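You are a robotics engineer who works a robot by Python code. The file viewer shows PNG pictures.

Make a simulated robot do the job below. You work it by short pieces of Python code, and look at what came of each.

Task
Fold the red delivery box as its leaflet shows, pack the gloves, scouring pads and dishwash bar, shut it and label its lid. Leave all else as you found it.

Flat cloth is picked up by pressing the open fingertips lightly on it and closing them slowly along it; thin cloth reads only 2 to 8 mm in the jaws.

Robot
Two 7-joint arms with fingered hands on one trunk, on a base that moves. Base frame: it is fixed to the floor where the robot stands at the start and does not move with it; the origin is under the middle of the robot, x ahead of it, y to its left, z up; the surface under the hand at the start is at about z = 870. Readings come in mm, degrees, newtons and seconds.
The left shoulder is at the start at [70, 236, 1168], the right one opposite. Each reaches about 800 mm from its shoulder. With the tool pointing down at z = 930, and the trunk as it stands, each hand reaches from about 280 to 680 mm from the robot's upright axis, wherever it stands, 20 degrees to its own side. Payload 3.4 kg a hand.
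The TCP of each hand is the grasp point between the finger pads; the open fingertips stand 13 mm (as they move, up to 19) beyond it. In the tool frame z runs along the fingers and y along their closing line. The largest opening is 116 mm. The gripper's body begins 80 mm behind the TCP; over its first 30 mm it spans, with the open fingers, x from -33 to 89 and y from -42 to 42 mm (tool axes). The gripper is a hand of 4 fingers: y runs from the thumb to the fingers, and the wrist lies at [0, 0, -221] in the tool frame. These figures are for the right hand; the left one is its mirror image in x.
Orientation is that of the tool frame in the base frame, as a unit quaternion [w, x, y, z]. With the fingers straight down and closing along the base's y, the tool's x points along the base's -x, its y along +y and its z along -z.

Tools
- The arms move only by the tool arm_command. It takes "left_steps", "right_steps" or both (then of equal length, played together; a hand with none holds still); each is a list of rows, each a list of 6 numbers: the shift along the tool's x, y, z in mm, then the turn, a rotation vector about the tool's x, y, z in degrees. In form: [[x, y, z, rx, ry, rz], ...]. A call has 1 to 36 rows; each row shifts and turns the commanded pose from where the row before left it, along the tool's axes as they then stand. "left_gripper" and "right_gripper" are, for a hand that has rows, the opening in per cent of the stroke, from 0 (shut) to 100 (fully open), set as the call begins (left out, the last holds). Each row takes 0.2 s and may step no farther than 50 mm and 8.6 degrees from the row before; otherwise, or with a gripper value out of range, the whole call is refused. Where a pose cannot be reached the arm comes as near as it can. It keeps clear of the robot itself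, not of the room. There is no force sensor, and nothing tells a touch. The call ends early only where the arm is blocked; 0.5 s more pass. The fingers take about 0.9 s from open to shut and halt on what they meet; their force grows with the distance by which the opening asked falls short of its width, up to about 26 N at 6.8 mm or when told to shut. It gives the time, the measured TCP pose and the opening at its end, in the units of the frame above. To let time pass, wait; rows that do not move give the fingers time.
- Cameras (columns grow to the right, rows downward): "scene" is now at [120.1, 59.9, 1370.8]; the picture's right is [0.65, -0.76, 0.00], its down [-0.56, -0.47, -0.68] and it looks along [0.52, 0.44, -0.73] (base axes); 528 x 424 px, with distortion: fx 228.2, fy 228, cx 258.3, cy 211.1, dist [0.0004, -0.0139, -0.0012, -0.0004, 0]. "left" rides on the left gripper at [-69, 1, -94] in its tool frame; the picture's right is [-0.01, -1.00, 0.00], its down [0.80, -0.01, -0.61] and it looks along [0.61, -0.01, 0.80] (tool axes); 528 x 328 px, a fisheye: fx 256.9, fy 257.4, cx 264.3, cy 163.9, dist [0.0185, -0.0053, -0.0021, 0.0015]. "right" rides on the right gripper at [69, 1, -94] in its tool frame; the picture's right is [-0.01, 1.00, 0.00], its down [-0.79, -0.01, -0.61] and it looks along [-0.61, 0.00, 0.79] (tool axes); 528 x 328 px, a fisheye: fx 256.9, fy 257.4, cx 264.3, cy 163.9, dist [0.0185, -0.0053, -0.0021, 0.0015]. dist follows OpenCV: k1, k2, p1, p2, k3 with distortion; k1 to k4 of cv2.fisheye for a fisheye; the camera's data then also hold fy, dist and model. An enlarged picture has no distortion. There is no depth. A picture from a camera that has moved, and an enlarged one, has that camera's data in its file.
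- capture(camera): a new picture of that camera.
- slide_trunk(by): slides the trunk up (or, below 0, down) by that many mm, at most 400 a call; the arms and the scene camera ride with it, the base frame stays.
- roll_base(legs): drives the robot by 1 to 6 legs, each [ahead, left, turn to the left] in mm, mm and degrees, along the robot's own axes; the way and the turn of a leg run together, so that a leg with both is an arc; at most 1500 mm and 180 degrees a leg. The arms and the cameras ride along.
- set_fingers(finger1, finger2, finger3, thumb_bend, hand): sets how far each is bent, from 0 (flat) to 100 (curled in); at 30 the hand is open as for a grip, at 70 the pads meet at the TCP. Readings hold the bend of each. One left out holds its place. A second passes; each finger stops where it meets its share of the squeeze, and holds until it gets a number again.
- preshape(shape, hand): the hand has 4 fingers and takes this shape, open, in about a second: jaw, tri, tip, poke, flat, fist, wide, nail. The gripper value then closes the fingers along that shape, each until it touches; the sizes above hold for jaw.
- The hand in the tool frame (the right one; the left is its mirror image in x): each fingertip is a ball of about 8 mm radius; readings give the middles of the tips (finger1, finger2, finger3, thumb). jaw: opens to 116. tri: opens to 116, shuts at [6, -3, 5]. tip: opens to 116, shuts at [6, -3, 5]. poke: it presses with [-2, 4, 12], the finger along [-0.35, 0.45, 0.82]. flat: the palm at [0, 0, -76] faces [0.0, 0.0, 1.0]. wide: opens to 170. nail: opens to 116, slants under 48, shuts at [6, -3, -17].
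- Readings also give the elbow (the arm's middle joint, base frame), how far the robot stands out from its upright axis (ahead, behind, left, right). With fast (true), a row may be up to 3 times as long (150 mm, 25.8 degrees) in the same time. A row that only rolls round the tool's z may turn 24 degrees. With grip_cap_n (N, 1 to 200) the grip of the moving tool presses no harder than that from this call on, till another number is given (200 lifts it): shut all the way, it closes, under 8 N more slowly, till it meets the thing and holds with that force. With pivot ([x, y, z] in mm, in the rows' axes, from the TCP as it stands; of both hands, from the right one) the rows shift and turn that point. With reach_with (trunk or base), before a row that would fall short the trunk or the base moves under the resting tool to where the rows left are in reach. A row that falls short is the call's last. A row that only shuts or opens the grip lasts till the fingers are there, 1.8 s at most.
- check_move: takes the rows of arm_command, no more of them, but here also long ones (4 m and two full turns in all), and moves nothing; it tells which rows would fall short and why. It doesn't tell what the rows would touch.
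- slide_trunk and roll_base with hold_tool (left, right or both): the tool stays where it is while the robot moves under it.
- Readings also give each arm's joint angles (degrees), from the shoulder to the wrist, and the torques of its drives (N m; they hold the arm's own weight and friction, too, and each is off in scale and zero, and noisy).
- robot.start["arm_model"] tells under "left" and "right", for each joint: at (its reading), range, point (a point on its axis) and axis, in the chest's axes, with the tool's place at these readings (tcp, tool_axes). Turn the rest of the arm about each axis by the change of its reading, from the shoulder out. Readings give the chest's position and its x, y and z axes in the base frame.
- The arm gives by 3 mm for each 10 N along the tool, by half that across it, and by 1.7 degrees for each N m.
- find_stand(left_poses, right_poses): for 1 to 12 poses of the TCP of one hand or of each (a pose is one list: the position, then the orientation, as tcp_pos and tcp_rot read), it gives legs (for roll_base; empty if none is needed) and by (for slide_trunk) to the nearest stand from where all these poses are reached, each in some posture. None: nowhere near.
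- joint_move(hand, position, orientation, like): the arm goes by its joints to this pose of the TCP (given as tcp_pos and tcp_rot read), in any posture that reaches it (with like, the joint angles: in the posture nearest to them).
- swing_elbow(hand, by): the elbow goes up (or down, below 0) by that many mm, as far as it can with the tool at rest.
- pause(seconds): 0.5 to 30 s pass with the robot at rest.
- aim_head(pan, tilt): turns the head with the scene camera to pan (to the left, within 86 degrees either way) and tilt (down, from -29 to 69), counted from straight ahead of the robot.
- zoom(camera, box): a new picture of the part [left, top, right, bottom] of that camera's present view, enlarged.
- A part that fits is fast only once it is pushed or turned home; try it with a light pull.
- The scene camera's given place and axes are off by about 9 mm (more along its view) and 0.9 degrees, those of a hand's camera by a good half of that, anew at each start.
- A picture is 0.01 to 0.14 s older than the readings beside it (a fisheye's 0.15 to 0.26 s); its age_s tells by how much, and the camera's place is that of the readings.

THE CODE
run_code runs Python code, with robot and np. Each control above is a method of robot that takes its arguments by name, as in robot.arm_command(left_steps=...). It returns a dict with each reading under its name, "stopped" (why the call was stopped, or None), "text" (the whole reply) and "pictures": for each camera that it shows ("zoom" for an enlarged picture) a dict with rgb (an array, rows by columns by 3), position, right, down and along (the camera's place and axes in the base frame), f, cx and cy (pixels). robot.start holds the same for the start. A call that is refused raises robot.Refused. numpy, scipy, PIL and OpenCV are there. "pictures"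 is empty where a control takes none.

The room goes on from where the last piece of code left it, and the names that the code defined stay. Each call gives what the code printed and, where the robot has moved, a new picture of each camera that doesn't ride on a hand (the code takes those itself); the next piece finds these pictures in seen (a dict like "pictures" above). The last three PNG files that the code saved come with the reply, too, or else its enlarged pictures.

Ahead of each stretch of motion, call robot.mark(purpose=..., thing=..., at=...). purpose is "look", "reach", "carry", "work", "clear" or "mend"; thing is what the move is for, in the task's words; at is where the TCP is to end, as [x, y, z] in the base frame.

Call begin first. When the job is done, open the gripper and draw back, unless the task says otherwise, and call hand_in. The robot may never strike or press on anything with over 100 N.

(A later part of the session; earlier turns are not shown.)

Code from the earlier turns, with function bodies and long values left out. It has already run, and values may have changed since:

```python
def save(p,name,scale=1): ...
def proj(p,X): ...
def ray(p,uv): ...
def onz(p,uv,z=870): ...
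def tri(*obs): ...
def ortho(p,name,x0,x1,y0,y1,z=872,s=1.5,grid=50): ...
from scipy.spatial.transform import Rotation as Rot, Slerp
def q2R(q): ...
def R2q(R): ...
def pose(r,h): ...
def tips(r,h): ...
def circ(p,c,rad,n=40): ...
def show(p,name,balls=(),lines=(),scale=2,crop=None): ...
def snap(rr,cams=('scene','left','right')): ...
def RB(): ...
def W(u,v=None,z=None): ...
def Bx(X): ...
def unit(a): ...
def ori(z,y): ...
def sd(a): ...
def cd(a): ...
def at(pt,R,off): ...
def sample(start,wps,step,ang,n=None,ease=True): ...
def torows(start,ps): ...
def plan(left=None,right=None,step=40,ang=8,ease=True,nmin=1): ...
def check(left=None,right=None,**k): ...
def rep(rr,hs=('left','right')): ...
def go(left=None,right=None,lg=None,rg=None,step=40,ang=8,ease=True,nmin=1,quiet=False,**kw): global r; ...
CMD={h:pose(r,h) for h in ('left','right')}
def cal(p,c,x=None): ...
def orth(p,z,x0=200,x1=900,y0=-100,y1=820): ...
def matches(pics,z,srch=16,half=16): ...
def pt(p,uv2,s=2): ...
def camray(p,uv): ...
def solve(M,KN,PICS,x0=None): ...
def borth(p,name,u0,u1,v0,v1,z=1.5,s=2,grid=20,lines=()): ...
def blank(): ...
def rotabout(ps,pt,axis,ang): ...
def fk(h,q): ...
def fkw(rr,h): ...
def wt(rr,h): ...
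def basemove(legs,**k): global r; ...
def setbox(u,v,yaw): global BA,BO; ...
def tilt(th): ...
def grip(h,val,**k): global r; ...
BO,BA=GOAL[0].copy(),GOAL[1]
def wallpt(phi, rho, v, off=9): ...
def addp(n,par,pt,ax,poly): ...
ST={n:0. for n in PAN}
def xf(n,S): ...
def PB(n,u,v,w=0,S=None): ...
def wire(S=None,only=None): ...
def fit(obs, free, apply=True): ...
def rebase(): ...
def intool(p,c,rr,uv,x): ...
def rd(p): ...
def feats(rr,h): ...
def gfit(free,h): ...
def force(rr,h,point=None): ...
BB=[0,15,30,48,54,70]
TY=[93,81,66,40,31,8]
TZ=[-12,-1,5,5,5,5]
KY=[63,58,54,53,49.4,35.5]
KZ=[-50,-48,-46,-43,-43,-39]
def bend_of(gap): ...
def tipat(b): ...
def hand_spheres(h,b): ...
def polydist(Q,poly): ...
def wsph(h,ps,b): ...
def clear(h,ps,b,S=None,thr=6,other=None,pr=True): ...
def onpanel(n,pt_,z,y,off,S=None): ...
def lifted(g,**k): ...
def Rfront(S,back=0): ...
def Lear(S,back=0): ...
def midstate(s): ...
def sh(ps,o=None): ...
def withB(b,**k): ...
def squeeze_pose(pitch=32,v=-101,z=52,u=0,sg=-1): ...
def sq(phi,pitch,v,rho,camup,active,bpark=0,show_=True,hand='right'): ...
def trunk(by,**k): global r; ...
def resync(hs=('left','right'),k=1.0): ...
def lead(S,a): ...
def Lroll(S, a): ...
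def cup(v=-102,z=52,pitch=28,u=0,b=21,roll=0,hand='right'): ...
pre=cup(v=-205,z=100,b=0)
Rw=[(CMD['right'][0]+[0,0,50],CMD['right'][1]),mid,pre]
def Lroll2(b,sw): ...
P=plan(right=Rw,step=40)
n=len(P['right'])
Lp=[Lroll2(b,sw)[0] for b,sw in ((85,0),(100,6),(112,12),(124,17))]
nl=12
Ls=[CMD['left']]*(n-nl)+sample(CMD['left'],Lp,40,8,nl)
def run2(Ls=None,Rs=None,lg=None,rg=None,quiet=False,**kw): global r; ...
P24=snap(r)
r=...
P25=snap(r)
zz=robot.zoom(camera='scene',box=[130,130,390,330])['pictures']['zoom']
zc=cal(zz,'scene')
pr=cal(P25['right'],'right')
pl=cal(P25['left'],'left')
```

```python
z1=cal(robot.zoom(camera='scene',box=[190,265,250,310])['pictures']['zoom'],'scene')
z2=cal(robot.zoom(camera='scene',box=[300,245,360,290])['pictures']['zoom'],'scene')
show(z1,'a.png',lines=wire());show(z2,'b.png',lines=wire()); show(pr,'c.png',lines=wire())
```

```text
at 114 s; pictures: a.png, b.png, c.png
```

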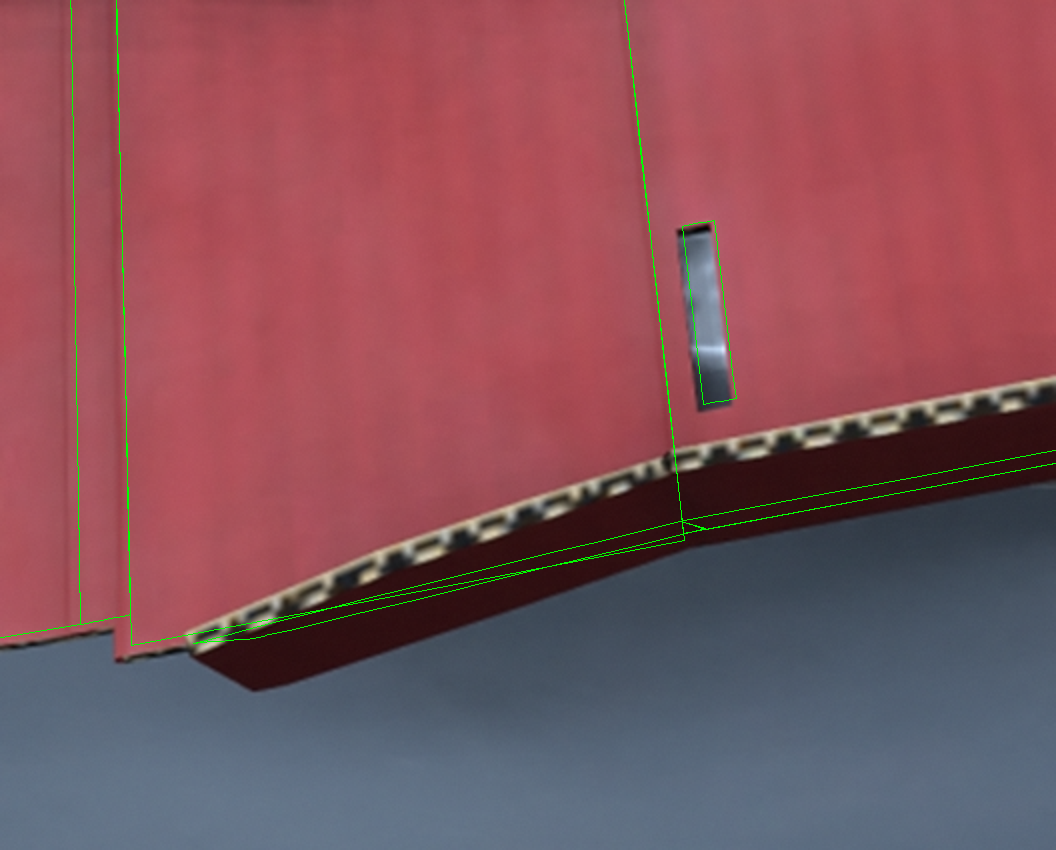

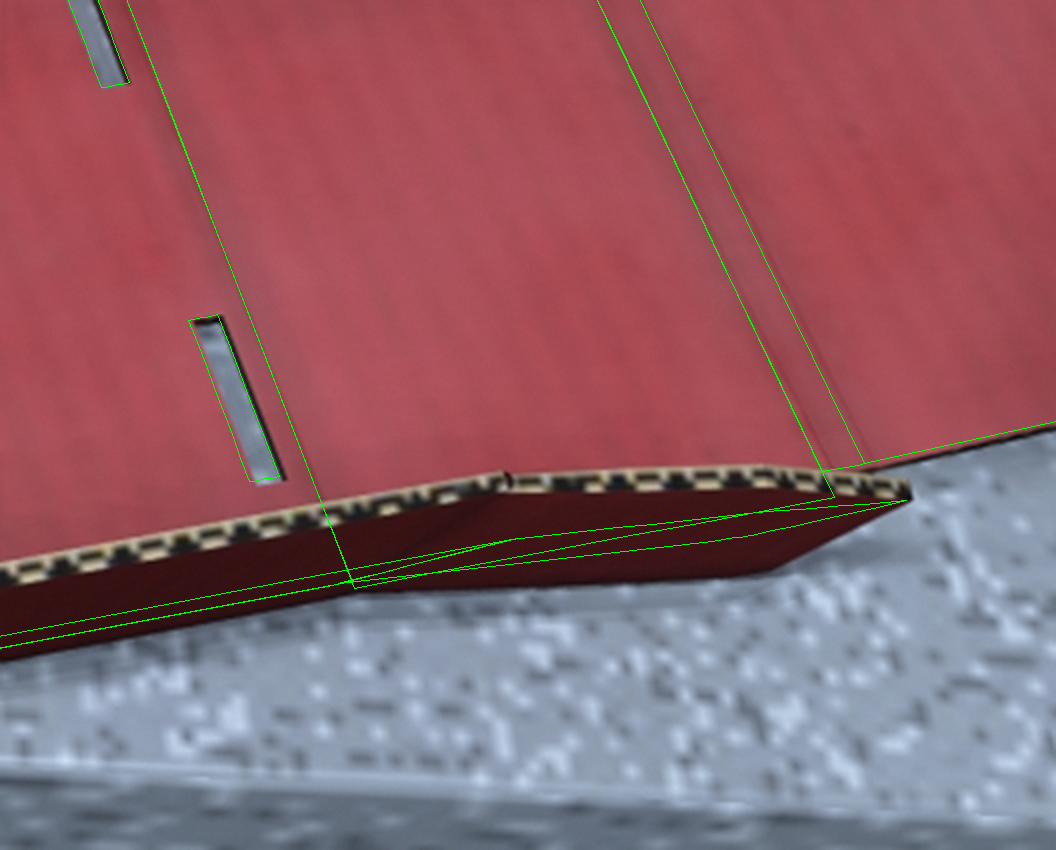

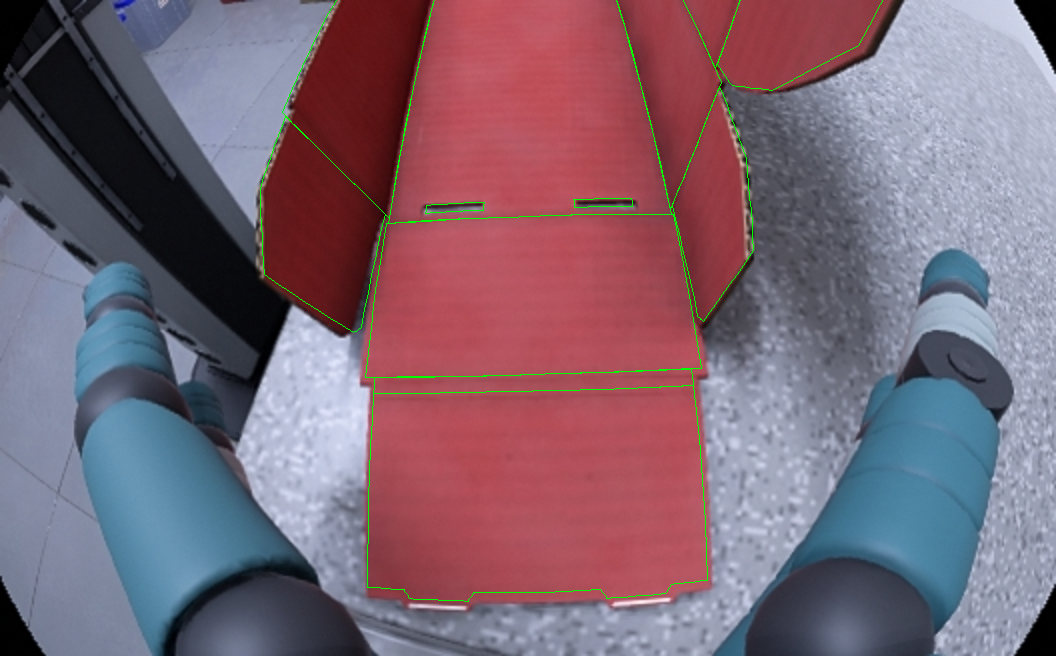

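```python
import inspect
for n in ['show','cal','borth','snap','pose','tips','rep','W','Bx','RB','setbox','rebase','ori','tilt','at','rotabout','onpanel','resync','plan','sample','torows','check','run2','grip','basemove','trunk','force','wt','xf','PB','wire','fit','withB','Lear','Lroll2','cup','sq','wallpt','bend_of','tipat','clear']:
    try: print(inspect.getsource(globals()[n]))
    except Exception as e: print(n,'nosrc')
ST.update(F=76,eFL=-10,eFR=-10,pitch=0,z=0,B=88,eBR=0)
P=snap(r)
print(type(P), P.keys() if hasattr(P,'keys') else None)
```

```text
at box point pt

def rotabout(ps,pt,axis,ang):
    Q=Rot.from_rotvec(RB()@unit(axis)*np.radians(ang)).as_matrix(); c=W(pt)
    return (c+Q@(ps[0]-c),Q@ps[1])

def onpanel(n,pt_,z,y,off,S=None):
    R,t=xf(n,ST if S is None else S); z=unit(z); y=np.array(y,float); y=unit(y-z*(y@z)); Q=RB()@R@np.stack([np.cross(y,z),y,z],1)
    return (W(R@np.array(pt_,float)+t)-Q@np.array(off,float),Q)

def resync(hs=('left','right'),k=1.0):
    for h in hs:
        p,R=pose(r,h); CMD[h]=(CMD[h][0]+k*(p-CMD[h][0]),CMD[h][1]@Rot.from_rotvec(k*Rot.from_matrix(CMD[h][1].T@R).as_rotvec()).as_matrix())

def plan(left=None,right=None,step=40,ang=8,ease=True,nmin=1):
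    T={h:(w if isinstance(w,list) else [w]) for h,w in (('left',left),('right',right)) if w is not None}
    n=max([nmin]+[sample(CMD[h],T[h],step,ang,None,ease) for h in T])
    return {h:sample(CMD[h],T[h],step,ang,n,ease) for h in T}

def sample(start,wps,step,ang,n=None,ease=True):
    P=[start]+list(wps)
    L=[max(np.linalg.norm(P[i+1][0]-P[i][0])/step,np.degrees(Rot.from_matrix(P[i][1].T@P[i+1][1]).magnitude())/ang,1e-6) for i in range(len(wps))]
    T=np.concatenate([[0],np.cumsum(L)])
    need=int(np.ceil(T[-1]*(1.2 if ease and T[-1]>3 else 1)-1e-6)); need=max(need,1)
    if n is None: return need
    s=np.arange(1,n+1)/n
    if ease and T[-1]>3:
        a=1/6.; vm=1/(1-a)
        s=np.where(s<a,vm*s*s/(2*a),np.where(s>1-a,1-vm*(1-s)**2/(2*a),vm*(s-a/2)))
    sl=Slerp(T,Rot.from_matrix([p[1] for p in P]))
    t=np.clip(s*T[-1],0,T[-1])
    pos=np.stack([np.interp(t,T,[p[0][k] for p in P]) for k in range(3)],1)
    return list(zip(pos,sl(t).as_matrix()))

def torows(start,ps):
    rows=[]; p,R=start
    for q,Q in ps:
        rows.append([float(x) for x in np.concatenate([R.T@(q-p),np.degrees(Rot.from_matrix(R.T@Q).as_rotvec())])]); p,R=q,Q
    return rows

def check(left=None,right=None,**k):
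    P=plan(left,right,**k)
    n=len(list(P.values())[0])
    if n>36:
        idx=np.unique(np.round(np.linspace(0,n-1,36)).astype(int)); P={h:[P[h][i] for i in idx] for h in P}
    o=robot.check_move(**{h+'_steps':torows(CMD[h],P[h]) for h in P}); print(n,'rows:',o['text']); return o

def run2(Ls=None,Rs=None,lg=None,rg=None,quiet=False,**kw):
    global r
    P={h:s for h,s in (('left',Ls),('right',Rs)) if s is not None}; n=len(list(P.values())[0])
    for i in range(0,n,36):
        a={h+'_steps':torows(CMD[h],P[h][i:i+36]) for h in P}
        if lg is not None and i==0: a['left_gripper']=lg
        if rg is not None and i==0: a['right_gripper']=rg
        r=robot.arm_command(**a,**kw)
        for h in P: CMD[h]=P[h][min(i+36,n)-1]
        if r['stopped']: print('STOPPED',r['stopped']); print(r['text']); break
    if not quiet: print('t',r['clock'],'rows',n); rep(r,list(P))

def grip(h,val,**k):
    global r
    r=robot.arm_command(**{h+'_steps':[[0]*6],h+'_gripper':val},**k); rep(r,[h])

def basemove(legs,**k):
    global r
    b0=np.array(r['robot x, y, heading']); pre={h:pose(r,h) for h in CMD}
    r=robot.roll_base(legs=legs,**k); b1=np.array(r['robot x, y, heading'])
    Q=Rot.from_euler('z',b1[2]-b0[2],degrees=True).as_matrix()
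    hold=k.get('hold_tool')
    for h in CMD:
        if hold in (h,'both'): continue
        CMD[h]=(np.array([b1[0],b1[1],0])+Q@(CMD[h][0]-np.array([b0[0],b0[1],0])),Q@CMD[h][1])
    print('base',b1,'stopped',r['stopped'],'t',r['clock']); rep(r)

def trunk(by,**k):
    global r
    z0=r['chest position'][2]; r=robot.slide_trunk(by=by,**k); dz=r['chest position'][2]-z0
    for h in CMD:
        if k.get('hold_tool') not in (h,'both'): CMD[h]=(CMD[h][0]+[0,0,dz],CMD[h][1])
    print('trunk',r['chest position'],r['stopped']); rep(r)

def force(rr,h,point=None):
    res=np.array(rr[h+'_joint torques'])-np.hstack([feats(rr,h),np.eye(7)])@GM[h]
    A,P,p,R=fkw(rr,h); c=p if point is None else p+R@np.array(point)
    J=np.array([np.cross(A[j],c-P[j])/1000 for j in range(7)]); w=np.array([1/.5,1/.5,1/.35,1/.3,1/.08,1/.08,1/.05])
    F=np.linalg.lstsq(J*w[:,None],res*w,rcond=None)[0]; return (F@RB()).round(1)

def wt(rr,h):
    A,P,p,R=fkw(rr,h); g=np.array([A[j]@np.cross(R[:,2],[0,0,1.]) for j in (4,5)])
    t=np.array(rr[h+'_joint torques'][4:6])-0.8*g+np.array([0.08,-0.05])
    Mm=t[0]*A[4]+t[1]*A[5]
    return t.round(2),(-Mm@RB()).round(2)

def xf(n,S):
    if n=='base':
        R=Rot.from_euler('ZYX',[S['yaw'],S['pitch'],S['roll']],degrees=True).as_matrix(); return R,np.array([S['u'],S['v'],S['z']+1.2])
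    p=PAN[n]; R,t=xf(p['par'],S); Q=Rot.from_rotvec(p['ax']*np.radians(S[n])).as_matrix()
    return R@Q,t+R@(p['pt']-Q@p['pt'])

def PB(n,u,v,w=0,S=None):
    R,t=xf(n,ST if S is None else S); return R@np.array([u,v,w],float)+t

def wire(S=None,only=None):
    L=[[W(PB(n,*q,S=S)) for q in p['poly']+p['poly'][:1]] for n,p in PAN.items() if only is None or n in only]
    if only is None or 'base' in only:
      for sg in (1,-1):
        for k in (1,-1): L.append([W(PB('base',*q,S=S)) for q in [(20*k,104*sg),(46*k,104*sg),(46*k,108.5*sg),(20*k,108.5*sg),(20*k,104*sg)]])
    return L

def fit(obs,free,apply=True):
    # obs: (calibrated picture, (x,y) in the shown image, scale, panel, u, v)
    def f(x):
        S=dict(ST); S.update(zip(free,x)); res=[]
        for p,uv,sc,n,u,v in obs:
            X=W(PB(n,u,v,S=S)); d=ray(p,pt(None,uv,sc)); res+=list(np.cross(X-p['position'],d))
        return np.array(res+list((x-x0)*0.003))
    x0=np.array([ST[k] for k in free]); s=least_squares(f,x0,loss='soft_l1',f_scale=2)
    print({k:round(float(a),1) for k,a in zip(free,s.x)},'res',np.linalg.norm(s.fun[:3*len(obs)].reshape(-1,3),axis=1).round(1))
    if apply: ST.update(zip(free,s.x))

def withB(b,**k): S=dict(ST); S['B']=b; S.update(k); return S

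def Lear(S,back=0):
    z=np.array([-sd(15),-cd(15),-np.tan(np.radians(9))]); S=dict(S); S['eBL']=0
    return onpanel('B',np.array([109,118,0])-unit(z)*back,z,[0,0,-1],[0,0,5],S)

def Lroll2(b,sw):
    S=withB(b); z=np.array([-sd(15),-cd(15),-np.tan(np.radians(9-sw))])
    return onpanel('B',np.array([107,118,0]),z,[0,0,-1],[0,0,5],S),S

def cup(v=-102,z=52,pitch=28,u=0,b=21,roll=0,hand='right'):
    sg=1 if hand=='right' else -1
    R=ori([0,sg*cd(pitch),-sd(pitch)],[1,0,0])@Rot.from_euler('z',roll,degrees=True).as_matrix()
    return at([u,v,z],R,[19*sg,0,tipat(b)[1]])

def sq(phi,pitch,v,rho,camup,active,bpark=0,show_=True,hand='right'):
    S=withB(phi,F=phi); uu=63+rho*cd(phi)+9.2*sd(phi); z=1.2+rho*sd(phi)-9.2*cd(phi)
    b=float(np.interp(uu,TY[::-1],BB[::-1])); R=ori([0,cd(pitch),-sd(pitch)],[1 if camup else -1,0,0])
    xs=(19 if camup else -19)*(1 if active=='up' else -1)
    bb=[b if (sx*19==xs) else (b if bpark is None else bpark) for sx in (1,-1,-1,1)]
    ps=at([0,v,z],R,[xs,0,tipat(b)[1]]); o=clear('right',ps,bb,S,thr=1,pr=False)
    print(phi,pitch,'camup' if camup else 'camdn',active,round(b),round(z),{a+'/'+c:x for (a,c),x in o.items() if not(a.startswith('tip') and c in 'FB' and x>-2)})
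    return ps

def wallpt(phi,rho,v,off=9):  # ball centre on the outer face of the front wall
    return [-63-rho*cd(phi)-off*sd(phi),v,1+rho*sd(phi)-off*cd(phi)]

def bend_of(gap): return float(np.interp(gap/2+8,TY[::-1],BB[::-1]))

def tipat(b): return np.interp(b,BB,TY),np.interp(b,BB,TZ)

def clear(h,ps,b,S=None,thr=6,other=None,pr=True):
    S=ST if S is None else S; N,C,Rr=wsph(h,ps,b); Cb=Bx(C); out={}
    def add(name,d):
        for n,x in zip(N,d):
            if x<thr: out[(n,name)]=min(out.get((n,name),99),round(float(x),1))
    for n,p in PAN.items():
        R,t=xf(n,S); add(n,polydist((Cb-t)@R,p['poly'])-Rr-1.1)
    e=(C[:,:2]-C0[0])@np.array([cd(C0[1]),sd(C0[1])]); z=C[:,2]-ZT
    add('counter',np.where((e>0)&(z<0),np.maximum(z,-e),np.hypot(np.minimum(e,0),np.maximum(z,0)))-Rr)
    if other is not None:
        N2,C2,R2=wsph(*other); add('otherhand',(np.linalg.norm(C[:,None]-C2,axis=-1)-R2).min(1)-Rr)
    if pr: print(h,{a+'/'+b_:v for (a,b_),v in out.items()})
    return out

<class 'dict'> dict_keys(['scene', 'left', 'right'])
at 114 s; pictures: none, as the robot has not moved
```

```python
for c in ('scene','left','right'):
    show(P[c],c+'.png',lines=wire())
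```

```text
at 114 s; pictures: scene.png, left.png, right.png
```

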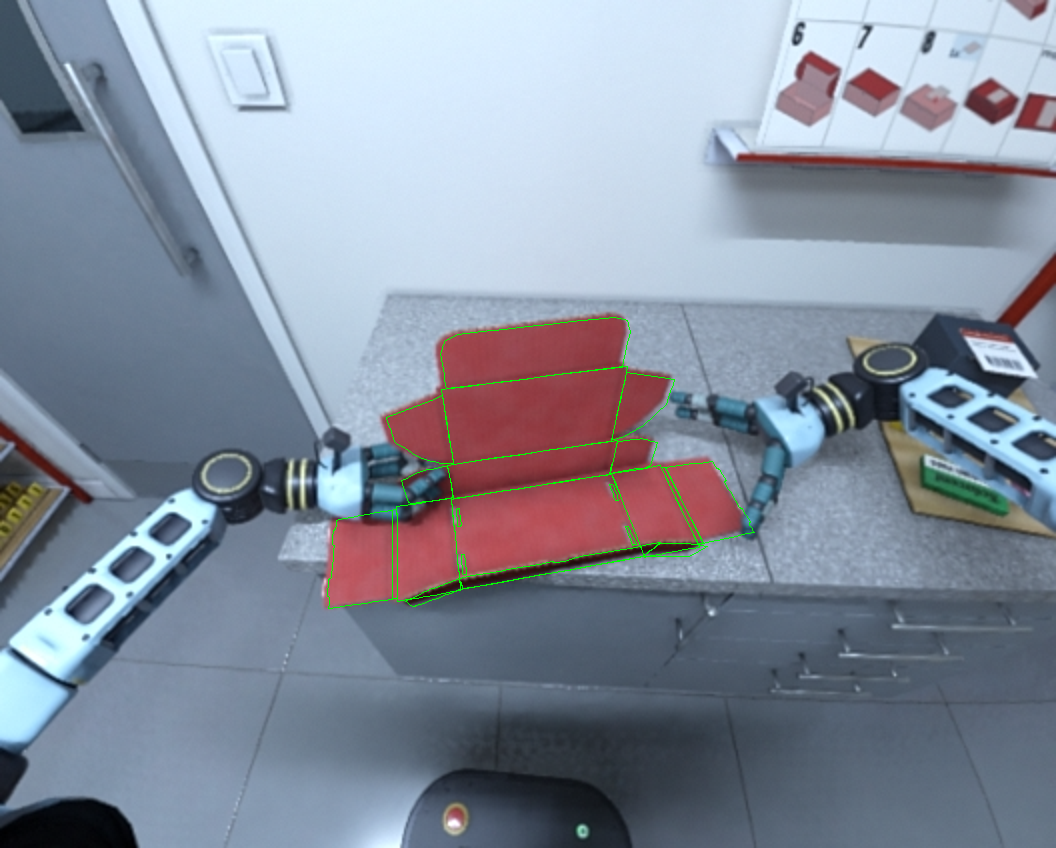

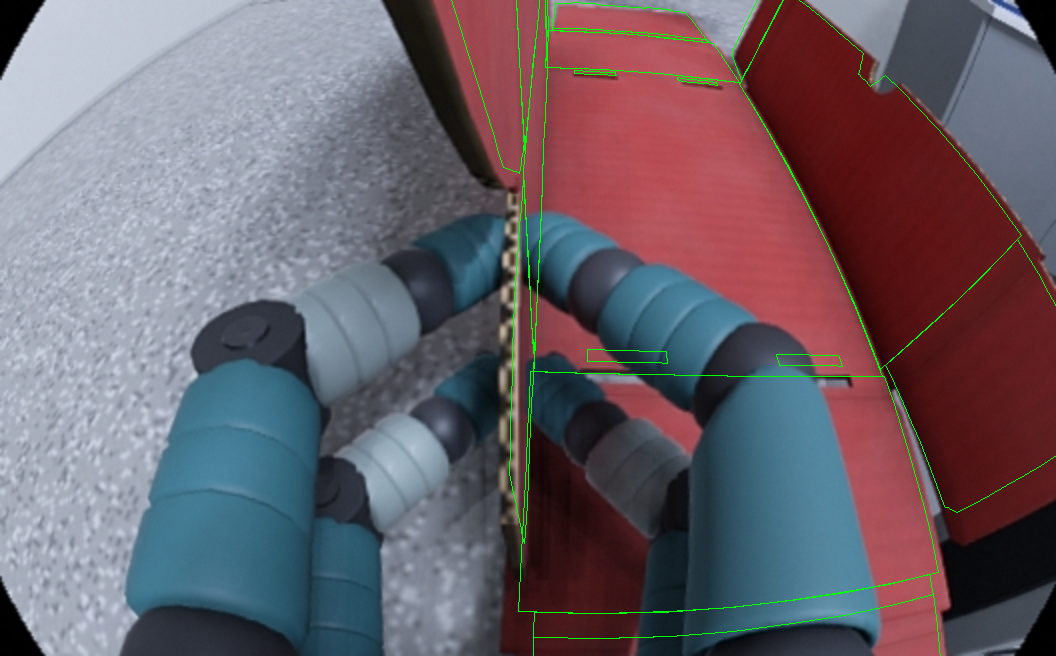

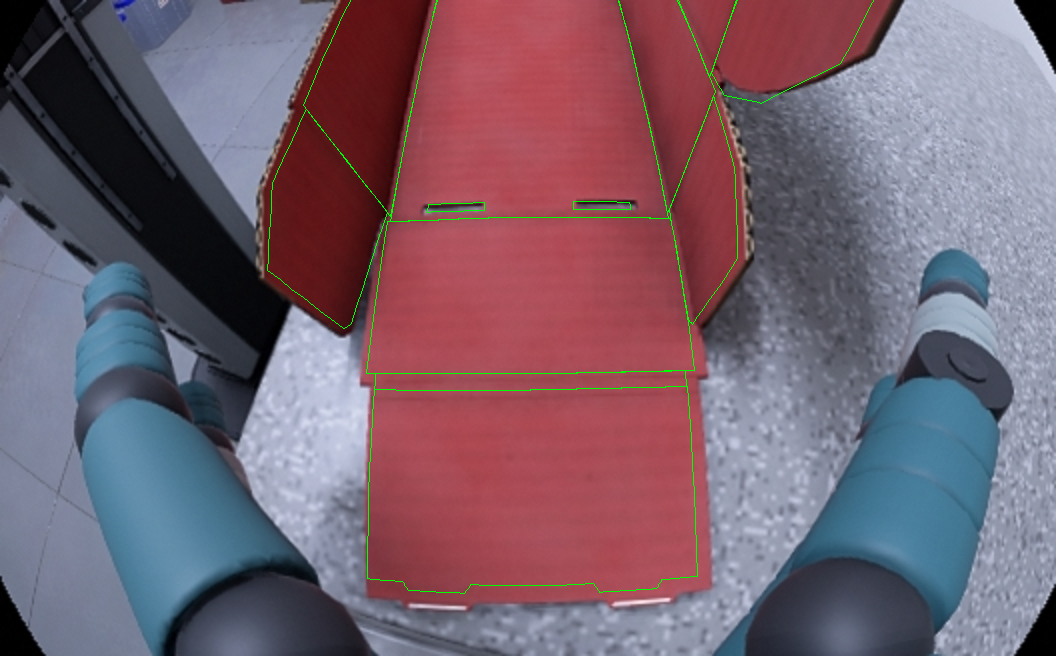

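```python
C={c:cal(P[c],c) for c in P}
for c in C: show(C[c],c+'.png',lines=wire())
print(BB,TY,TZ)
```

```text
[0, 15, 30, 48, 54, 70] [93, 81, 66, 40, 31, 8] [-12, -1, 5, 5, 5, 5]
at 114 s; pictures: scene.png, left.png, right.png
```

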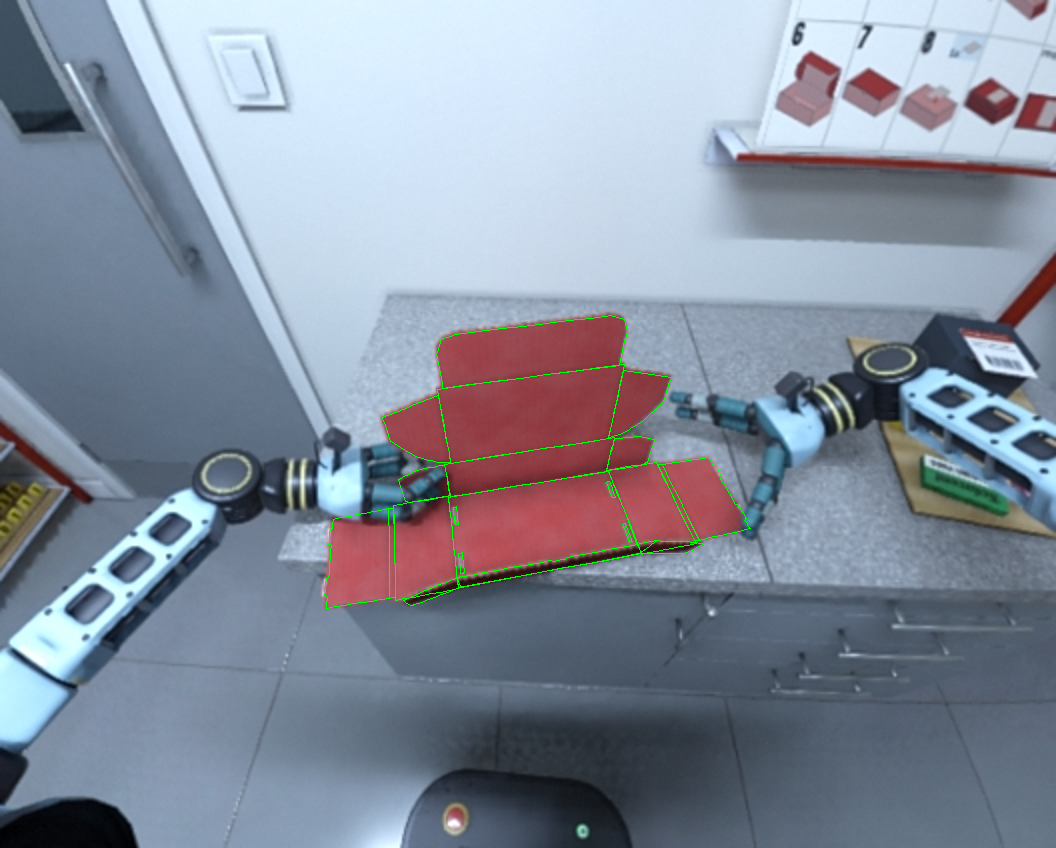

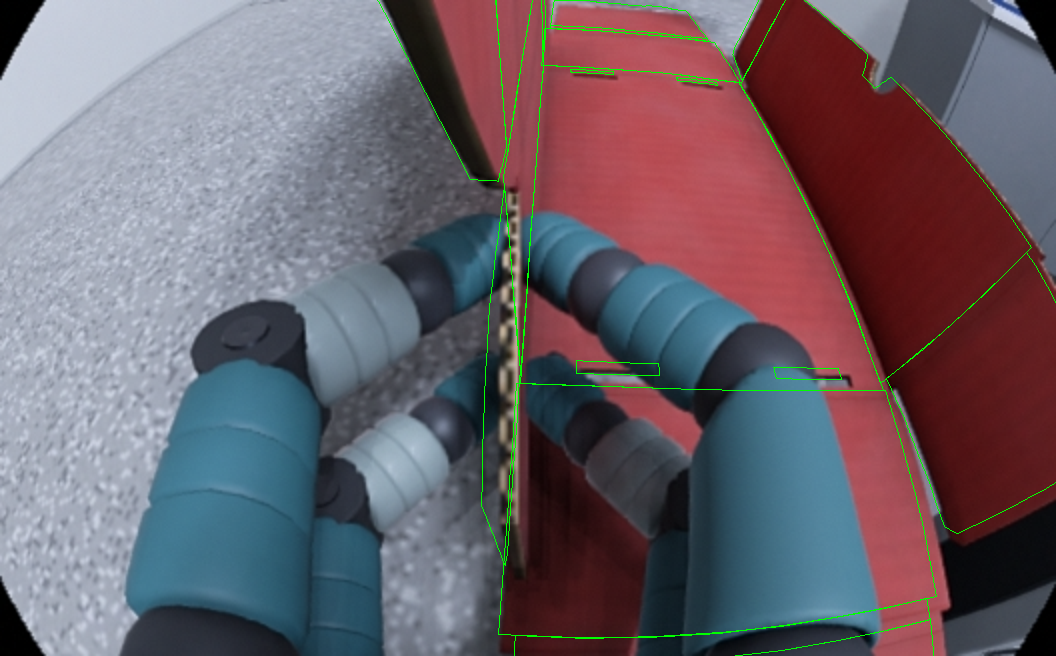

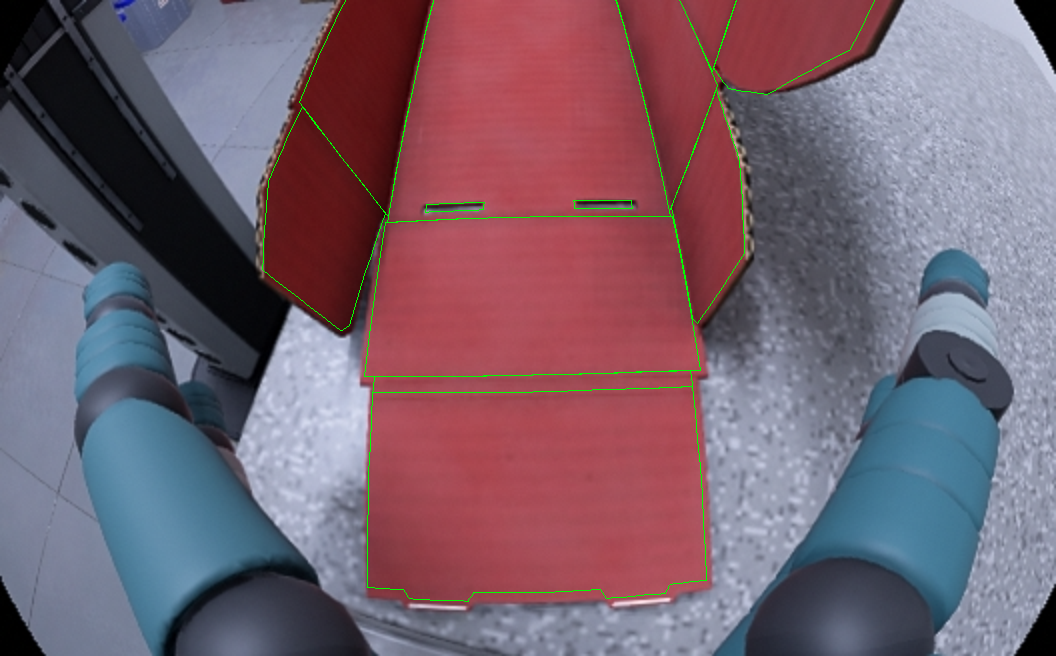

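```python
obs=[(C['right'],(368,597),2,'iR',-58,-263),(C['right'],(711,588),2,'iR',58,-263),(C['right'],(361,385),2,'oR',-64,-185.5),(C['right'],(706,377),2,'oR',64,-185.5),
(C['right'],(455,208),2,'base',-33,-106.2),(C['right'],(604,205),2,'base',33,-106.2),
(C['left'],(595,74),2,'base',33,-106.2),(C['left'],(701,84),2,'base',-33,-106.2),(C['left'],(851,381),2,'base',-46,106.2),(C['left'],(581,371),2,'base',46,106.2),
(C['left'],(947,608),2,'oL',-64,185.5),
(C['left'],(1044,257),2,'F',-135,110),(C['left'],(877,62),2,'F',-135,11),(C['right'],(302,103),2,'F',-135,-110),(C['right'],(718,88),2,'B',135,-110),
(C['scene'],(627,320),2,'tuck',316,-93),(C['scene'],(441,339),2,'tuck',316,93)]
fit(obs,['u','v','yaw','F','B'])
rebase(); print(BO,BA,{k:round(float(v),1) for k,v in ST.items()})
for h in ('left','right'): print(h,Bx(CMD[h][0]).round(1),Bx(pose(r,h)[0]).round(1))
print(Bx(Lroll2(90,6)[0][0]).round(1), np.degrees(Rot.from_matrix(Lroll2(90,6)[0][1].T@CMD['left'][1]).as_rotvec()).round(1))
for phi in (95,100,106,112,120,130,138):
    for pitch in (20,25):
        sq(phi,pitch,-102,50 if phi<125 else 54,True,'low')
```

```text
{'u': -4.8, 'v': -5.1, 'yaw': 0.8, 'F': 78.9, 'B': 87.2} res [2.  2.6 1.9 3.3 1.4 1.3 2.3 3.4 4.8 2.3 6.6 7.1 5.4 0.6 0.4 2.  3.4]
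box [319.8 440.5] 21.6 counter edge u at v=-230,0,230: [-122.4, -64.2, -6.0]
[319.82327875 440.52415122] 21.60140837250111 {'base': 0.0, 'F': 78.9, 'B': 87.2, 'lid': 0.0, 'tuck': 0.0, 'eFL': -10.0, 'eBL': 0.0, 'oL': 0.0, 'sL': 0.0, 'iL': 0.0, 'fL': 0.0, 'eFR': -10.0, 'eBR': 0.0, 'oR': 0.0, 'sR': 0.0, 'iR': 0.0, 'fR': 0.0, 'u': 0.0, 'v': 0.0, 'yaw': 0.0, 'z': 0.0, 'pitch': 0.0, 'roll': 0.0}
left [ 69.3 127.   46.5] [ 65.5 126.7  45.7]
right [   2.1 -198.3   77.6] [   2.7 -198.9   77.9]
[ 62.7 122.8  46.5] [ 0.8 -0.   0.2]
95 20 camup low 28 52 {'fin3/F': -2.6, 'fin2/B': -2.6, 'fin3/eFR': -10.4, 'fin2/eBR': -11.3, 'prox2/eBR': -0.8, 'fin1/fR': -3.5, 'prox1/fR': -9.6}
95 25 camup low 28 52 {'fin3/F': -2.6, 'fin2/B': -2.6, 'fin3/eFR': -10.7, 'fin2/eBR': -10.9, 'fin1/fR': -3.2, 'prox1/fR': -9.2}
100 20 camup low 32 52 {'fin3/F': -1.8, 'fin2/B': -1.8, 'fin3/eFR': -11.7, 'prox3/eFR': 1.0, 'fin2/eBR': -8.4, 'prox2/eBR': -2.6, 'prox1/fR': -9.5}
100 25 camup low 32 52 {'fin3/F': -1.7, 'fin2/B': -1.7, 'fin3/eFR': -11.0, 'fin2/eBR': -7.6, 'prox2/eBR': 0.5, 'prox1/fR': -12.0, 'body/fR': -3.0}
106 20 camup low 35 52 {'fin3/F': -0.8, 'fin2/B': -0.8, 'fin3/eFR': -8.6, 'prox3/eFR': -3.0, 'fin2/eBR': -2.6, 'prox2/eBR': -1.8, 'prox1/fR': -4.7, 'body/fR': -1.2}
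106 25 camup low 35 52 {'fin3/F': -0.6, 'fin2/B': -0.6, 'fin3/eFR': -7.1, 'prox3/eFR': -0.1, 'fin2/eBR': -1.6, 'prox1/fR': -11.4, 'body/fR': -5.6}
112 20 camup low 39 51 {'fin3/F': 0.2, 'fin2/B': 0.2, 'fin3/eFR': -3.3, 'prox3/eFR': -3.4, 'fin2/eBR': 0.2, 'body/fR': -1.6}
112 25 camup low 39 51 {'fin3/F': 0.4, 'fin2/B': 0.4, 'fin3/eFR': -1.2, 'prox3/eFR': 0.3, 'fin2/eBR': 0.5, 'body/fR': -8.4}
120 20 camup low 44 49 {'body/fR': -1.0}
120 25 camup low 44 49 {'body/fR': -8.1}
130 20 camup low 51 48 {'prox4/fR': -7.1, 'body/fR': -1.5}
130 25 camup low 51 48 {'prox4/fR': -10.4, 'body/fR': -4.1}
138 20 camup low 55 44 {'fin4/fR': -0.7, 'prox4/fR': -11.8}
138 25 camup low 55 44 {'prox3/fR': 0.4, 'fin4/fR': -3.1, 'prox4/fR': -9.0}
at 114 s; pictures: none, as the robot has not moved
```

```python
for pitch in (6,12):
    for phi in (100,106,112,120,130,138):
        ps=sq(phi,pitch,-102,48 if phi<125 else 54,True,'low')
    o=check(right=[ps])
print({j:(robot.start['arm_model']['right']['joints'][j]['range'] if 'joints' in robot.start['arm_model']['right'] else None) for j in range(7)} if False else robot.start['arm_model']['right'])
```

```text
100 6 camup low 32 50 {'fin3/F': -2.2, 'fin2/B': -2.2, 'fin3/eFR': -10.9, 'prox3/eFR': 0.7, 'fin2/eBR': -12.1, 'prox2/eBR': -7.8}
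106 6 camup low 35 50 {'fin3/F': -1.3, 'fin2/B': -1.3, 'fin3/eFR': -11.9, 'prox3/eFR': -5.0, 'fin2/eBR': -6.7, 'prox2/eBR': -10.7}
112 6 camup low 39 49 {'fin3/F': -0.6, 'fin2/B': -0.6, 'fin3/eFR': -8.8, 'prox3/eFR': -10.4, 'fin2/eBR': -1.5, 'prox2/eBR': -9.4}
120 6 camup low 43 47 {'fin3/F': 0.4, 'fin2/B': 0.4, 'fin3/eFR': -2.7, 'prox3/eFR': -12.0, 'fin2/eBR': 0.4, 'prox2/eBR': -4.7}
130 6 camup low 51 48 {'prox3/eFR': -4.7}
138 6 camup low 55 44 {'prox3/eFR': -1.9, 'prox4/fR': -3.8}
3 rows: every row is in reach
right fingertips at the last pose, as now bent (base frame): [[449.0, 367.0, 954.0], [451.0, 363.0, 917.0], [278.0, 297.0, 916.0], [274.0, 298.0, 954.0]]
100 12 camup low 32 50 {'fin3/F': -2.0, 'fin2/B': -2.0, 'fin3/eFR': -10.5, 'prox3/eFR': -0.4, 'fin2/eBR': -11.2, 'prox2/eBR': -8.3, 'prox1/fR': -0.0}
106 12 camup low 35 50 {'fin3/F': -1.1, 'fin2/B': -1.1, 'fin3/eFR': -12.5, 'prox3/eFR': -6.6, 'fin2/eBR': -5.2, 'prox2/eBR': -8.8}
112 12 camup low 39 49 {'fin3/F': -0.3, 'fin2/B': -0.3, 'fin3/eFR': -6.8, 'prox3/eFR': -11.3, 'fin2/eBR': -0.2, 'prox2/eBR': -4.3}
120 12 camup low 43 47 {'fin3/F': 0.7, 'fin2/B': 0.7, 'fin3/eFR': -0.1, 'prox3/eFR': -7.1, 'fin2/eBR': 0.8}
130 12 camup low 51 48 {}
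138 12 camup low 55 44 {'prox4/fR': -10.6}
3 rows: every row is in reach
right fingertips at the last pose, as now bent (base frame): [[447.0, 371.0, 956.0], [451.0, 363.0, 919.0], [278.0, 298.0, 918.0], [273.0, 302.0, 955.0]]
{'at': [90.91, 9.87, -78.23, 116.98, 96.23, -100.16, 17.75], 'range': [[-66.0, 170.0], [-23.0, 147.0], [-147.0, 147.0], [2.0, 144.0], [-164.0, 164.0], [-115.0, 115.0], [-172.0, 172.0]], 'point': [[67.7, -171.1, -0.1], [67.7, -238.0, -0.2], [148.5, -252.1, 1.3], [341.8, -257.3, 10.6], [339.9, -158.1, 31.0], [277.8, 35.2, 67.7], [278.0, 35.4, 12.7]], 'axis': [[0.0, -1.0, -0.0017], [0.0179, 0.0017, -0.9998], [0.985, -0.1715, 0.0174], [-0.0525, -0.2025, 0.9779], [-0.3007, 0.937, 0.1779], [0.9524, 0.305, 0.0033], [0.0027, 0.0024, -1.0]], 'slides': [False, False, False, False, False, False, False], 'tcp': [278.4, 35.8, -153.7], 'tool_axes': [[-1.0, 0.0, -0.0027], [-0.0001, 1.0, 0.0024], [0.0027, 0.0024, -1.0]]}
at 114 s; pictures: scene
```

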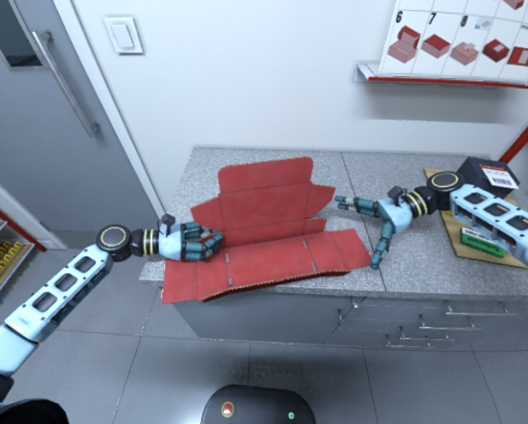

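```python
Lm=pose(r,'left')
def Lr(b,src=None,c=(63,0,1.2)): return rotabout(Lm if src is None else src,c,[0,-1,0],b-87.5)
for b in (106,110,113):
    clear('left',Lr(b),70,withB(b,F=b),thr=4); clear('left',Lr(b),58,withB(b,F=b+4),thr=4)
def cupl(v=-102,z=45,pitch=20,u=0,b=35,hand='right'):
    sg=1 if hand=='right' else -1
    R=ori([0,sg*cd(pitch),-sd(pitch)],[1,0,0])
    return at([u,v,z],R,[-19*sg,0,tipat(b)[1]])
for u in (-8,-16):
  for z in (46,52):
    print('u',u,'z',z)
    for v in (-160,-135,-115,-102):
        clear('right',cupl(v,z,20,u,0),0,withB(111,F=77),thr=1)
```

```text
left {'tip1/B': 1.7, 'tip4/B': 1.4, 'tip1/eBL': -1.2, 'fin1/eBL': 1.7, 'tip2/eBL': 0.6, 'fin2/eBL': 3.5, 'tip3/eBL': -2.9, 'fin3/eBL': 0.6, 'tip4/eBL': -1.1, 'fin4/eBL': 2.4}
left {}
left {'tip1/B': 1.7, 'tip4/B': 1.4, 'tip1/eBL': -1.2, 'fin1/eBL': 1.7, 'tip2/eBL': 0.6, 'fin2/eBL': 3.5, 'tip3/eBL': -2.9, 'fin3/eBL': 0.6, 'tip4/eBL': -1.1, 'fin4/eBL': 2.4}
left {'fin3/oL': 3.7}
left {'tip1/B': 1.7, 'tip4/B': 1.4, 'tip1/eBL': -1.2, 'fin1/eBL': 1.7, 'tip2/eBL': 0.6, 'fin2/eBL': 3.5, 'tip3/eBL': -2.9, 'fin3/eBL': 0.6, 'tip4/eBL': -1.1, 'fin4/eBL': 2.4}
left {'tip3/oL': 3.4, 'fin3/oL': 0.7, 'fin3/counter': 3.0}
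u -8 z 46
right {'fin3/eFR': -3.0}
right {'fin3/eFR': -10.9, 'fin2/eBR': 0.9, 'prox2/eBR': 0.2}
right {'fin3/eFR': -10.3, 'fin2/eBR': 0.6, 'prox2/eBR': -5.5, 'prox1/fR': -3.3, 'body/fR': 0.1, 'cam/fR': -2.3}
right {'fin3/eFR': -11.0, 'fin2/eBR': 0.6, 'prox2/eBR': -10.0, 'prox1/fR': -10.1, 'body/fR': -8.9, 'cam/fR': -5.3}
u -8 z 52
right {'fin3/eFR': -2.5}
right {'fin3/eFR': -10.4}
right {'fin3/eFR': -9.0, 'prox2/eBR': -1.2, 'prox1/fR': -5.1, 'body/fR': -2.1}
right {'fin3/eFR': -11.2, 'prox2/eBR': -5.2, 'prox1/fR': -12.0, 'body/fR': -7.0, 'cam/fR': -2.6}
u -16 z 46
right {}
right {'fin3/eFR': -9.0, 'fin2/eBR': -5.0, 'prox2/eBR': -0.4}
right {'fin3/eFR': -11.3, 'prox3/eFR': 0.4, 'fin2/eBR': -6.8, 'prox2/eBR': -9.7, 'prox1/fR': -7.5, 'body/fR': -1.0}
right {'fin3/eFR': -10.3, 'prox3/eFR': -1.9, 'fin2/eBR': -6.8, 'prox2/eBR': -11.9, 'prox1/fR': -10.4, 'body/fR': -7.6}
u -16 z 52
right {}
right {'fin3/eFR': -6.7, 'fin2/eBR': 0.0}
right {'fin3/eFR': -11.7, 'fin2/eBR': -4.6, 'prox2/eBR': -4.3, 'prox1/fR': -8.5, 'body/fR': -4.4}
right {'fin3/eFR': -10.4, 'prox3/eFR': -0.5, 'fin2/eBR': -4.7, 'prox2/eBR': -9.2, 'prox1/fR': -10.4, 'body/fR': -9.8}
at 114 s; pictures: none, as the robot has not moved
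```

```python
print(KY,KZ)
for b in (75,68,63,58):
    clear('left',Lr(b),70,withB(b),thr=2); clear('left',Lr(b),60,withB(b),thr=4)
def ep(hand,v,z=26,pitch=15,u=5,b=51): return cupl((1 if hand=='left' else -1)*v,z,pitch,u,b,hand)
def earS(th,B=90,F=90,S=None):
    S=dict(ST if S is None else S); S.update(B=B,F=F,eFL=th,eBL=th,eFR=th,eBR=th); return S
print('entry')
for v in (190,160,145):
    for h in ('left','right'):
        clear(h,ep(h,v,b=51),0,withB(60,F=77),thr=4)
print('hold')
for p in (18,22,26):
  for v in (96,92,88):
    print(p,v,end=' '); clear('right',ep('right',v,10.3,p,0,55),[0,55,55,0],earS(130,88,88),thr=3)
```

```text
[63, 58, 54, 53, 49.4, 35.5] [-50, -48, -46, -43, -43, -39]
left {'tip1/B': 1.7, 'tip4/B': 1.4, 'tip1/eBL': -1.2, 'fin1/eBL': 1.7, 'tip2/eBL': 0.6, 'tip3/eBL': -2.9, 'fin3/eBL': 0.6, 'tip4/eBL': -1.1}
left {}
left {'tip1/B': 1.7, 'tip4/B': 1.4, 'tip1/eBL': -1.2, 'fin1/eBL': 1.7, 'tip2/eBL': 0.6, 'tip3/eBL': -2.9, 'fin3/eBL': 0.6, 'tip4/eBL': -1.1}
left {}
left {'tip1/B': 1.7, 'tip4/B': 1.4, 'tip1/eBL': -1.2, 'fin1/eBL': 1.7, 'tip2/eBL': 0.6, 'tip3/eBL': -2.9, 'fin3/eBL': 0.6, 'tip4/eBL': -1.1}
left {}
left {'tip1/B': 1.7, 'tip4/B': 1.4, 'tip1/eBL': -1.2, 'fin1/eBL': 1.7, 'tip2/eBL': 0.6, 'tip3/eBL': -2.9, 'fin3/eBL': 0.6, 'tip4/eBL': -1.1}
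left {'tip2/counter': 2.7, 'fin2/counter': -0.0, 'prox2/counter': 3.8}
entry
left {}
right {}
left {'tip3/eFL': 2.1, 'tip4/eFL': 3.5}
right {'tip3/eFR': 2.1, 'tip4/eFR': 3.5}
left {'tip3/eFL': -0.5, 'fin3/eFL': -7.1, 'tip4/eFL': -2.8, 'fin4/eFL': -1.0, 'tip1/eBL': 1.0, 'fin1/eBL': 3.4, 'fin2/eBL': -3.1}
right {'tip3/eFR': -0.5, 'fin3/eFR': -7.1, 'tip4/eFR': -2.8, 'fin4/eFR': -1.0, 'tip1/eBR': 1.0, 'fin1/eBR': 3.4, 'fin2/eBR': -3.1}
hold
18 96 right {'tip2/base': -0.0, 'fin2/base': 1.3, 'tip3/base': -0.0, 'fin3/base': 1.3, 'tip3/eFR': 1.9, 'tip2/eBR': 1.9, 'tip2/counter': 2.3, 'tip3/counter': 2.3}
18 92 right {'tip2/base': -0.0, 'fin2/base': 1.3, 'tip3/base': -0.0, 'fin3/base': 1.3, 'fin4/F': 1.6, 'fin1/B': 1.6, 'tip3/eFR': -1.2, 'fin3/eFR': 1.3, 'fin4/eFR': 1.6, 'fin1/eBR': 1.6, 'tip2/eBR': -1.2, 'fin2/eBR': 1.3, 'tip2/counter': 2.3, 'tip3/counter': 2.3}
18 88 right {'tip2/base': -0.0, 'fin2/base': 1.3, 'tip3/base': -0.0, 'fin3/base': 1.3, 'fin4/F': -1.2, 'fin1/B': -1.2, 'tip3/eFR': -4.3, 'fin3/eFR': -1.8, 'fin4/eFR': -1.2, 'fin1/eBR': -1.2, 'tip2/eBR': -4.3, 'fin2/eBR': -1.8, 'tip2/counter': 2.3, 'tip3/counter': 2.3}
22 96 right {'tip2/base': -0.0, 'fin2/base': 1.7, 'tip3/base': -0.0, 'fin3/base': 1.7, 'fin4/F': 1.9, 'fin1/B': 1.9, 'tip3/eFR': 1.9, 'fin4/eFR': 1.9, 'fin1/eBR': 1.9, 'tip2/eBR': 1.9, 'tip2/counter': 2.3, 'tip3/counter': 2.3}
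22 92 right {'tip2/base': -0.0, 'fin2/base': 1.7, 'tip3/base': -0.0, 'fin3/base': 1.7, 'fin4/F': -0.9, 'fin1/B': -0.9, 'tip3/eFR': -1.2, 'fin3/eFR': 1.2, 'fin4/eFR': -0.9, 'fin1/eBR': -0.9, 'tip2/eBR': -1.2, 'fin2/eBR': 1.2, 'tip2/counter': 2.3, 'tip3/counter': 2.3}
22 88 right {'tip2/base': -0.0, 'fin2/base': 1.7, 'tip3/base': -0.0, 'fin3/base': 1.7, 'fin4/F': -3.8, 'fin1/B': -3.8, 'tip3/eFR': -4.3, 'fin3/eFR': -1.9, 'fin4/eFR': -3.8, 'fin1/eBR': -3.8, 'tip2/eBR': -4.3, 'fin2/eBR': -1.9, 'fin1/fR': 1.4, 'tip2/counter': 2.3, 'tip3/counter': 2.3}
26 96 right {'tip2/base': -0.0, 'fin2/base': 2.2, 'tip3/base': -0.0, 'fin3/base': 2.2, 'fin4/F': -0.7, 'fin1/B': -0.7, 'tip3/eFR': 1.9, 'fin4/eFR': -0.7, 'fin1/eBR': -0.7, 'tip2/eBR': 1.9, 'fin1/fR': 1.3, 'tip2/counter': 2.3, 'tip3/counter': 2.3}
26 92 right {'tip2/base': -0.0, 'fin2/base': 2.2, 'tip3/base': -0.0, 'fin3/base': 2.2, 'fin4/F': -3.6, 'fin1/B': -3.6, 'tip3/eFR': -1.2, 'fin3/eFR': 1.0, 'fin4/eFR': -3.6, 'fin1/eBR': -3.6, 'tip2/eBR': -1.2, 'fin2/eBR': 1.0, 'fin1/fR': -0.6, 'tip2/counter': 2.3, 'tip3/counter': 2.3}
26 88 right {'tip2/base': -0.0, 'fin2/base': 2.2, 'tip3/base': -0.0, 'fin3/base': 2.2, 'fin4/F': -5.9, 'fin1/B': -5.9, 'fin1/lid': 2.6, 'tip3/eFR': -4.3, 'fin3/eFR': -2.0, 'fin4/eFR': -5.9, 'fin1/eBR': -5.9, 'tip2/eBR': -4.3, 'fin2/eBR': -2.0, 'fin1/fR': -2.3, 'prox1/fR': 2.0, 'tip2/counter': 2.3, 'tip3/counter': 2.3}
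at 114 s; pictures: none, as the robot has not moved
```

```python
off=CMD['left'][0]-Lm[0]
def wo(ps,o): return (ps[0]+o,ps[1])
L1=[wo(Lr(b),off) for b in (80,72,65)]
back=(L1[-1][0]-L1[-1][1][:,2]*72+[0,0,4],L1[-1][1])
preL=ep('left',190,27,15,5); preR=ep('right',190,27,15,5)
print(Bx(back[0]).round(),Bx(preL[0]).round())
o=check(left=L1+[back,preL],right=[preR])
if 'short' not in o['text']:
    robot.mark(purpose='clear',thing='back wall of the red delivery box',at=[float(x) for x in back[0]])
    go(left=L1,ang=6)
    P_=plan(left=[back],step=25)['left']
    run2(Ls=[CMD['left']]+P_,lg=20)
    robot.mark(purpose='reach',thing='ears of the red delivery box',at=[float(x) for x in preL[0]])
    go(left=[preL],right=[preR],lg=100,step=25,ang=6)
    P=snap(r); C={c:cal(P[c],c) for c in P}
    ST['B']=62
    for c in C: show(C[c],c+'.png',lines=wire())
```

```text
[ 91. 197.  64.] [  5. 190.  47.]
9 rows: every row is in reach
left fingertips at the last pose, as now bent (base frame): [[261.0, 614.0, 934.0], [257.0, 622.0, 897.0], [246.0, 617.0, 897.0], [251.0, 608.0, 933.0]]
right fingertips at the last pose, as now bent (base frame): [[483.0, 293.0, 939.0], [487.0, 283.0, 902.0], [314.0, 218.0, 901.0], [309.0, 224.0, 939.0]]
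t 115.6 rows 5
left tcp [ 85.1 127.   40.9] err [-1.1 -0.  -1.2] [ 0. -0.  0.] w 0.1 bend [71.0, 71.0, 71.0, 71.0] 
   tips [[97.2, 120.0, 55.3], [82.3, 127.3, 20.7], [71.0, 128.1, 24.8], [85.7, 118.2, 58.9]] 
   q [12.1, 44.4, -22.3, 91.0, 120.7, -61.4, 26.8] tau [5.09, 7.04, 2.34, 3.32, -0.27, -0.01, -0.02]
t 118.0 rows 4
left tcp [ 88.4 195.4  64.2] err [-2.2 -1.2  0. ] [ 0.1 -0.2  0. ] w 34.5 bend [59.0, 58.0, 58.0, 58.0] 
   tips [[118.9, 187.0, 71.5], [104.4, 197.1, 36.1], [57.6, 194.3, 55.2], [71.5, 184.4, 89.8]] 
   q [6.3, 51.8, -13.4, 91.4, 127.5, -68.1, 24.3] tau [6.18, 9.42, 4.74, 4.1, 0.68, -0.08, -0.01]
t 119.5 rows 5
left tcp [  3.4 189.4  45.2] err [-1.6 -0.5 -1.4] [ 0.  -0.   0.2] w 169.3 bend [0.0, 0.0, 0.0, 0.0] 
   tips [[96.4, 196.2, 66.3], [97.3, 207.4, 30.3], [-90.5, 207.2, 29.7], [-91.6, 197.9, 66.7]] 
   q [-22.1, 52.9, 0.5, 111.7, 125.6, -56.1, 0.4] tau [3.8, 7.58, 4.26, 4.55, 0.6, -0.06, 0.0]
right tcp [   4.9 -189.6   44.4] err [-0.1  0.3 -2.2] [ 0.  -0.1 -0.1] w 168.6 bend [0.0, 0.0, 2.0, 2.0] 
   tips [[99.2, -197.1, 65.8], [99.0, -208.0, 30.2], [-85.7, -204.9, 28.9], [-89.3, -196.6, 65.5]] 
   q [56.7, 40.9, -71.5, 49.0, 146.6, -93.3, -21.1] tau [12.0, 3.56, 6.43, 0.89, 0.63, -0.12, 0.11]
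at 119 s; pictures: scene, scene.png, left.png, right.png
```

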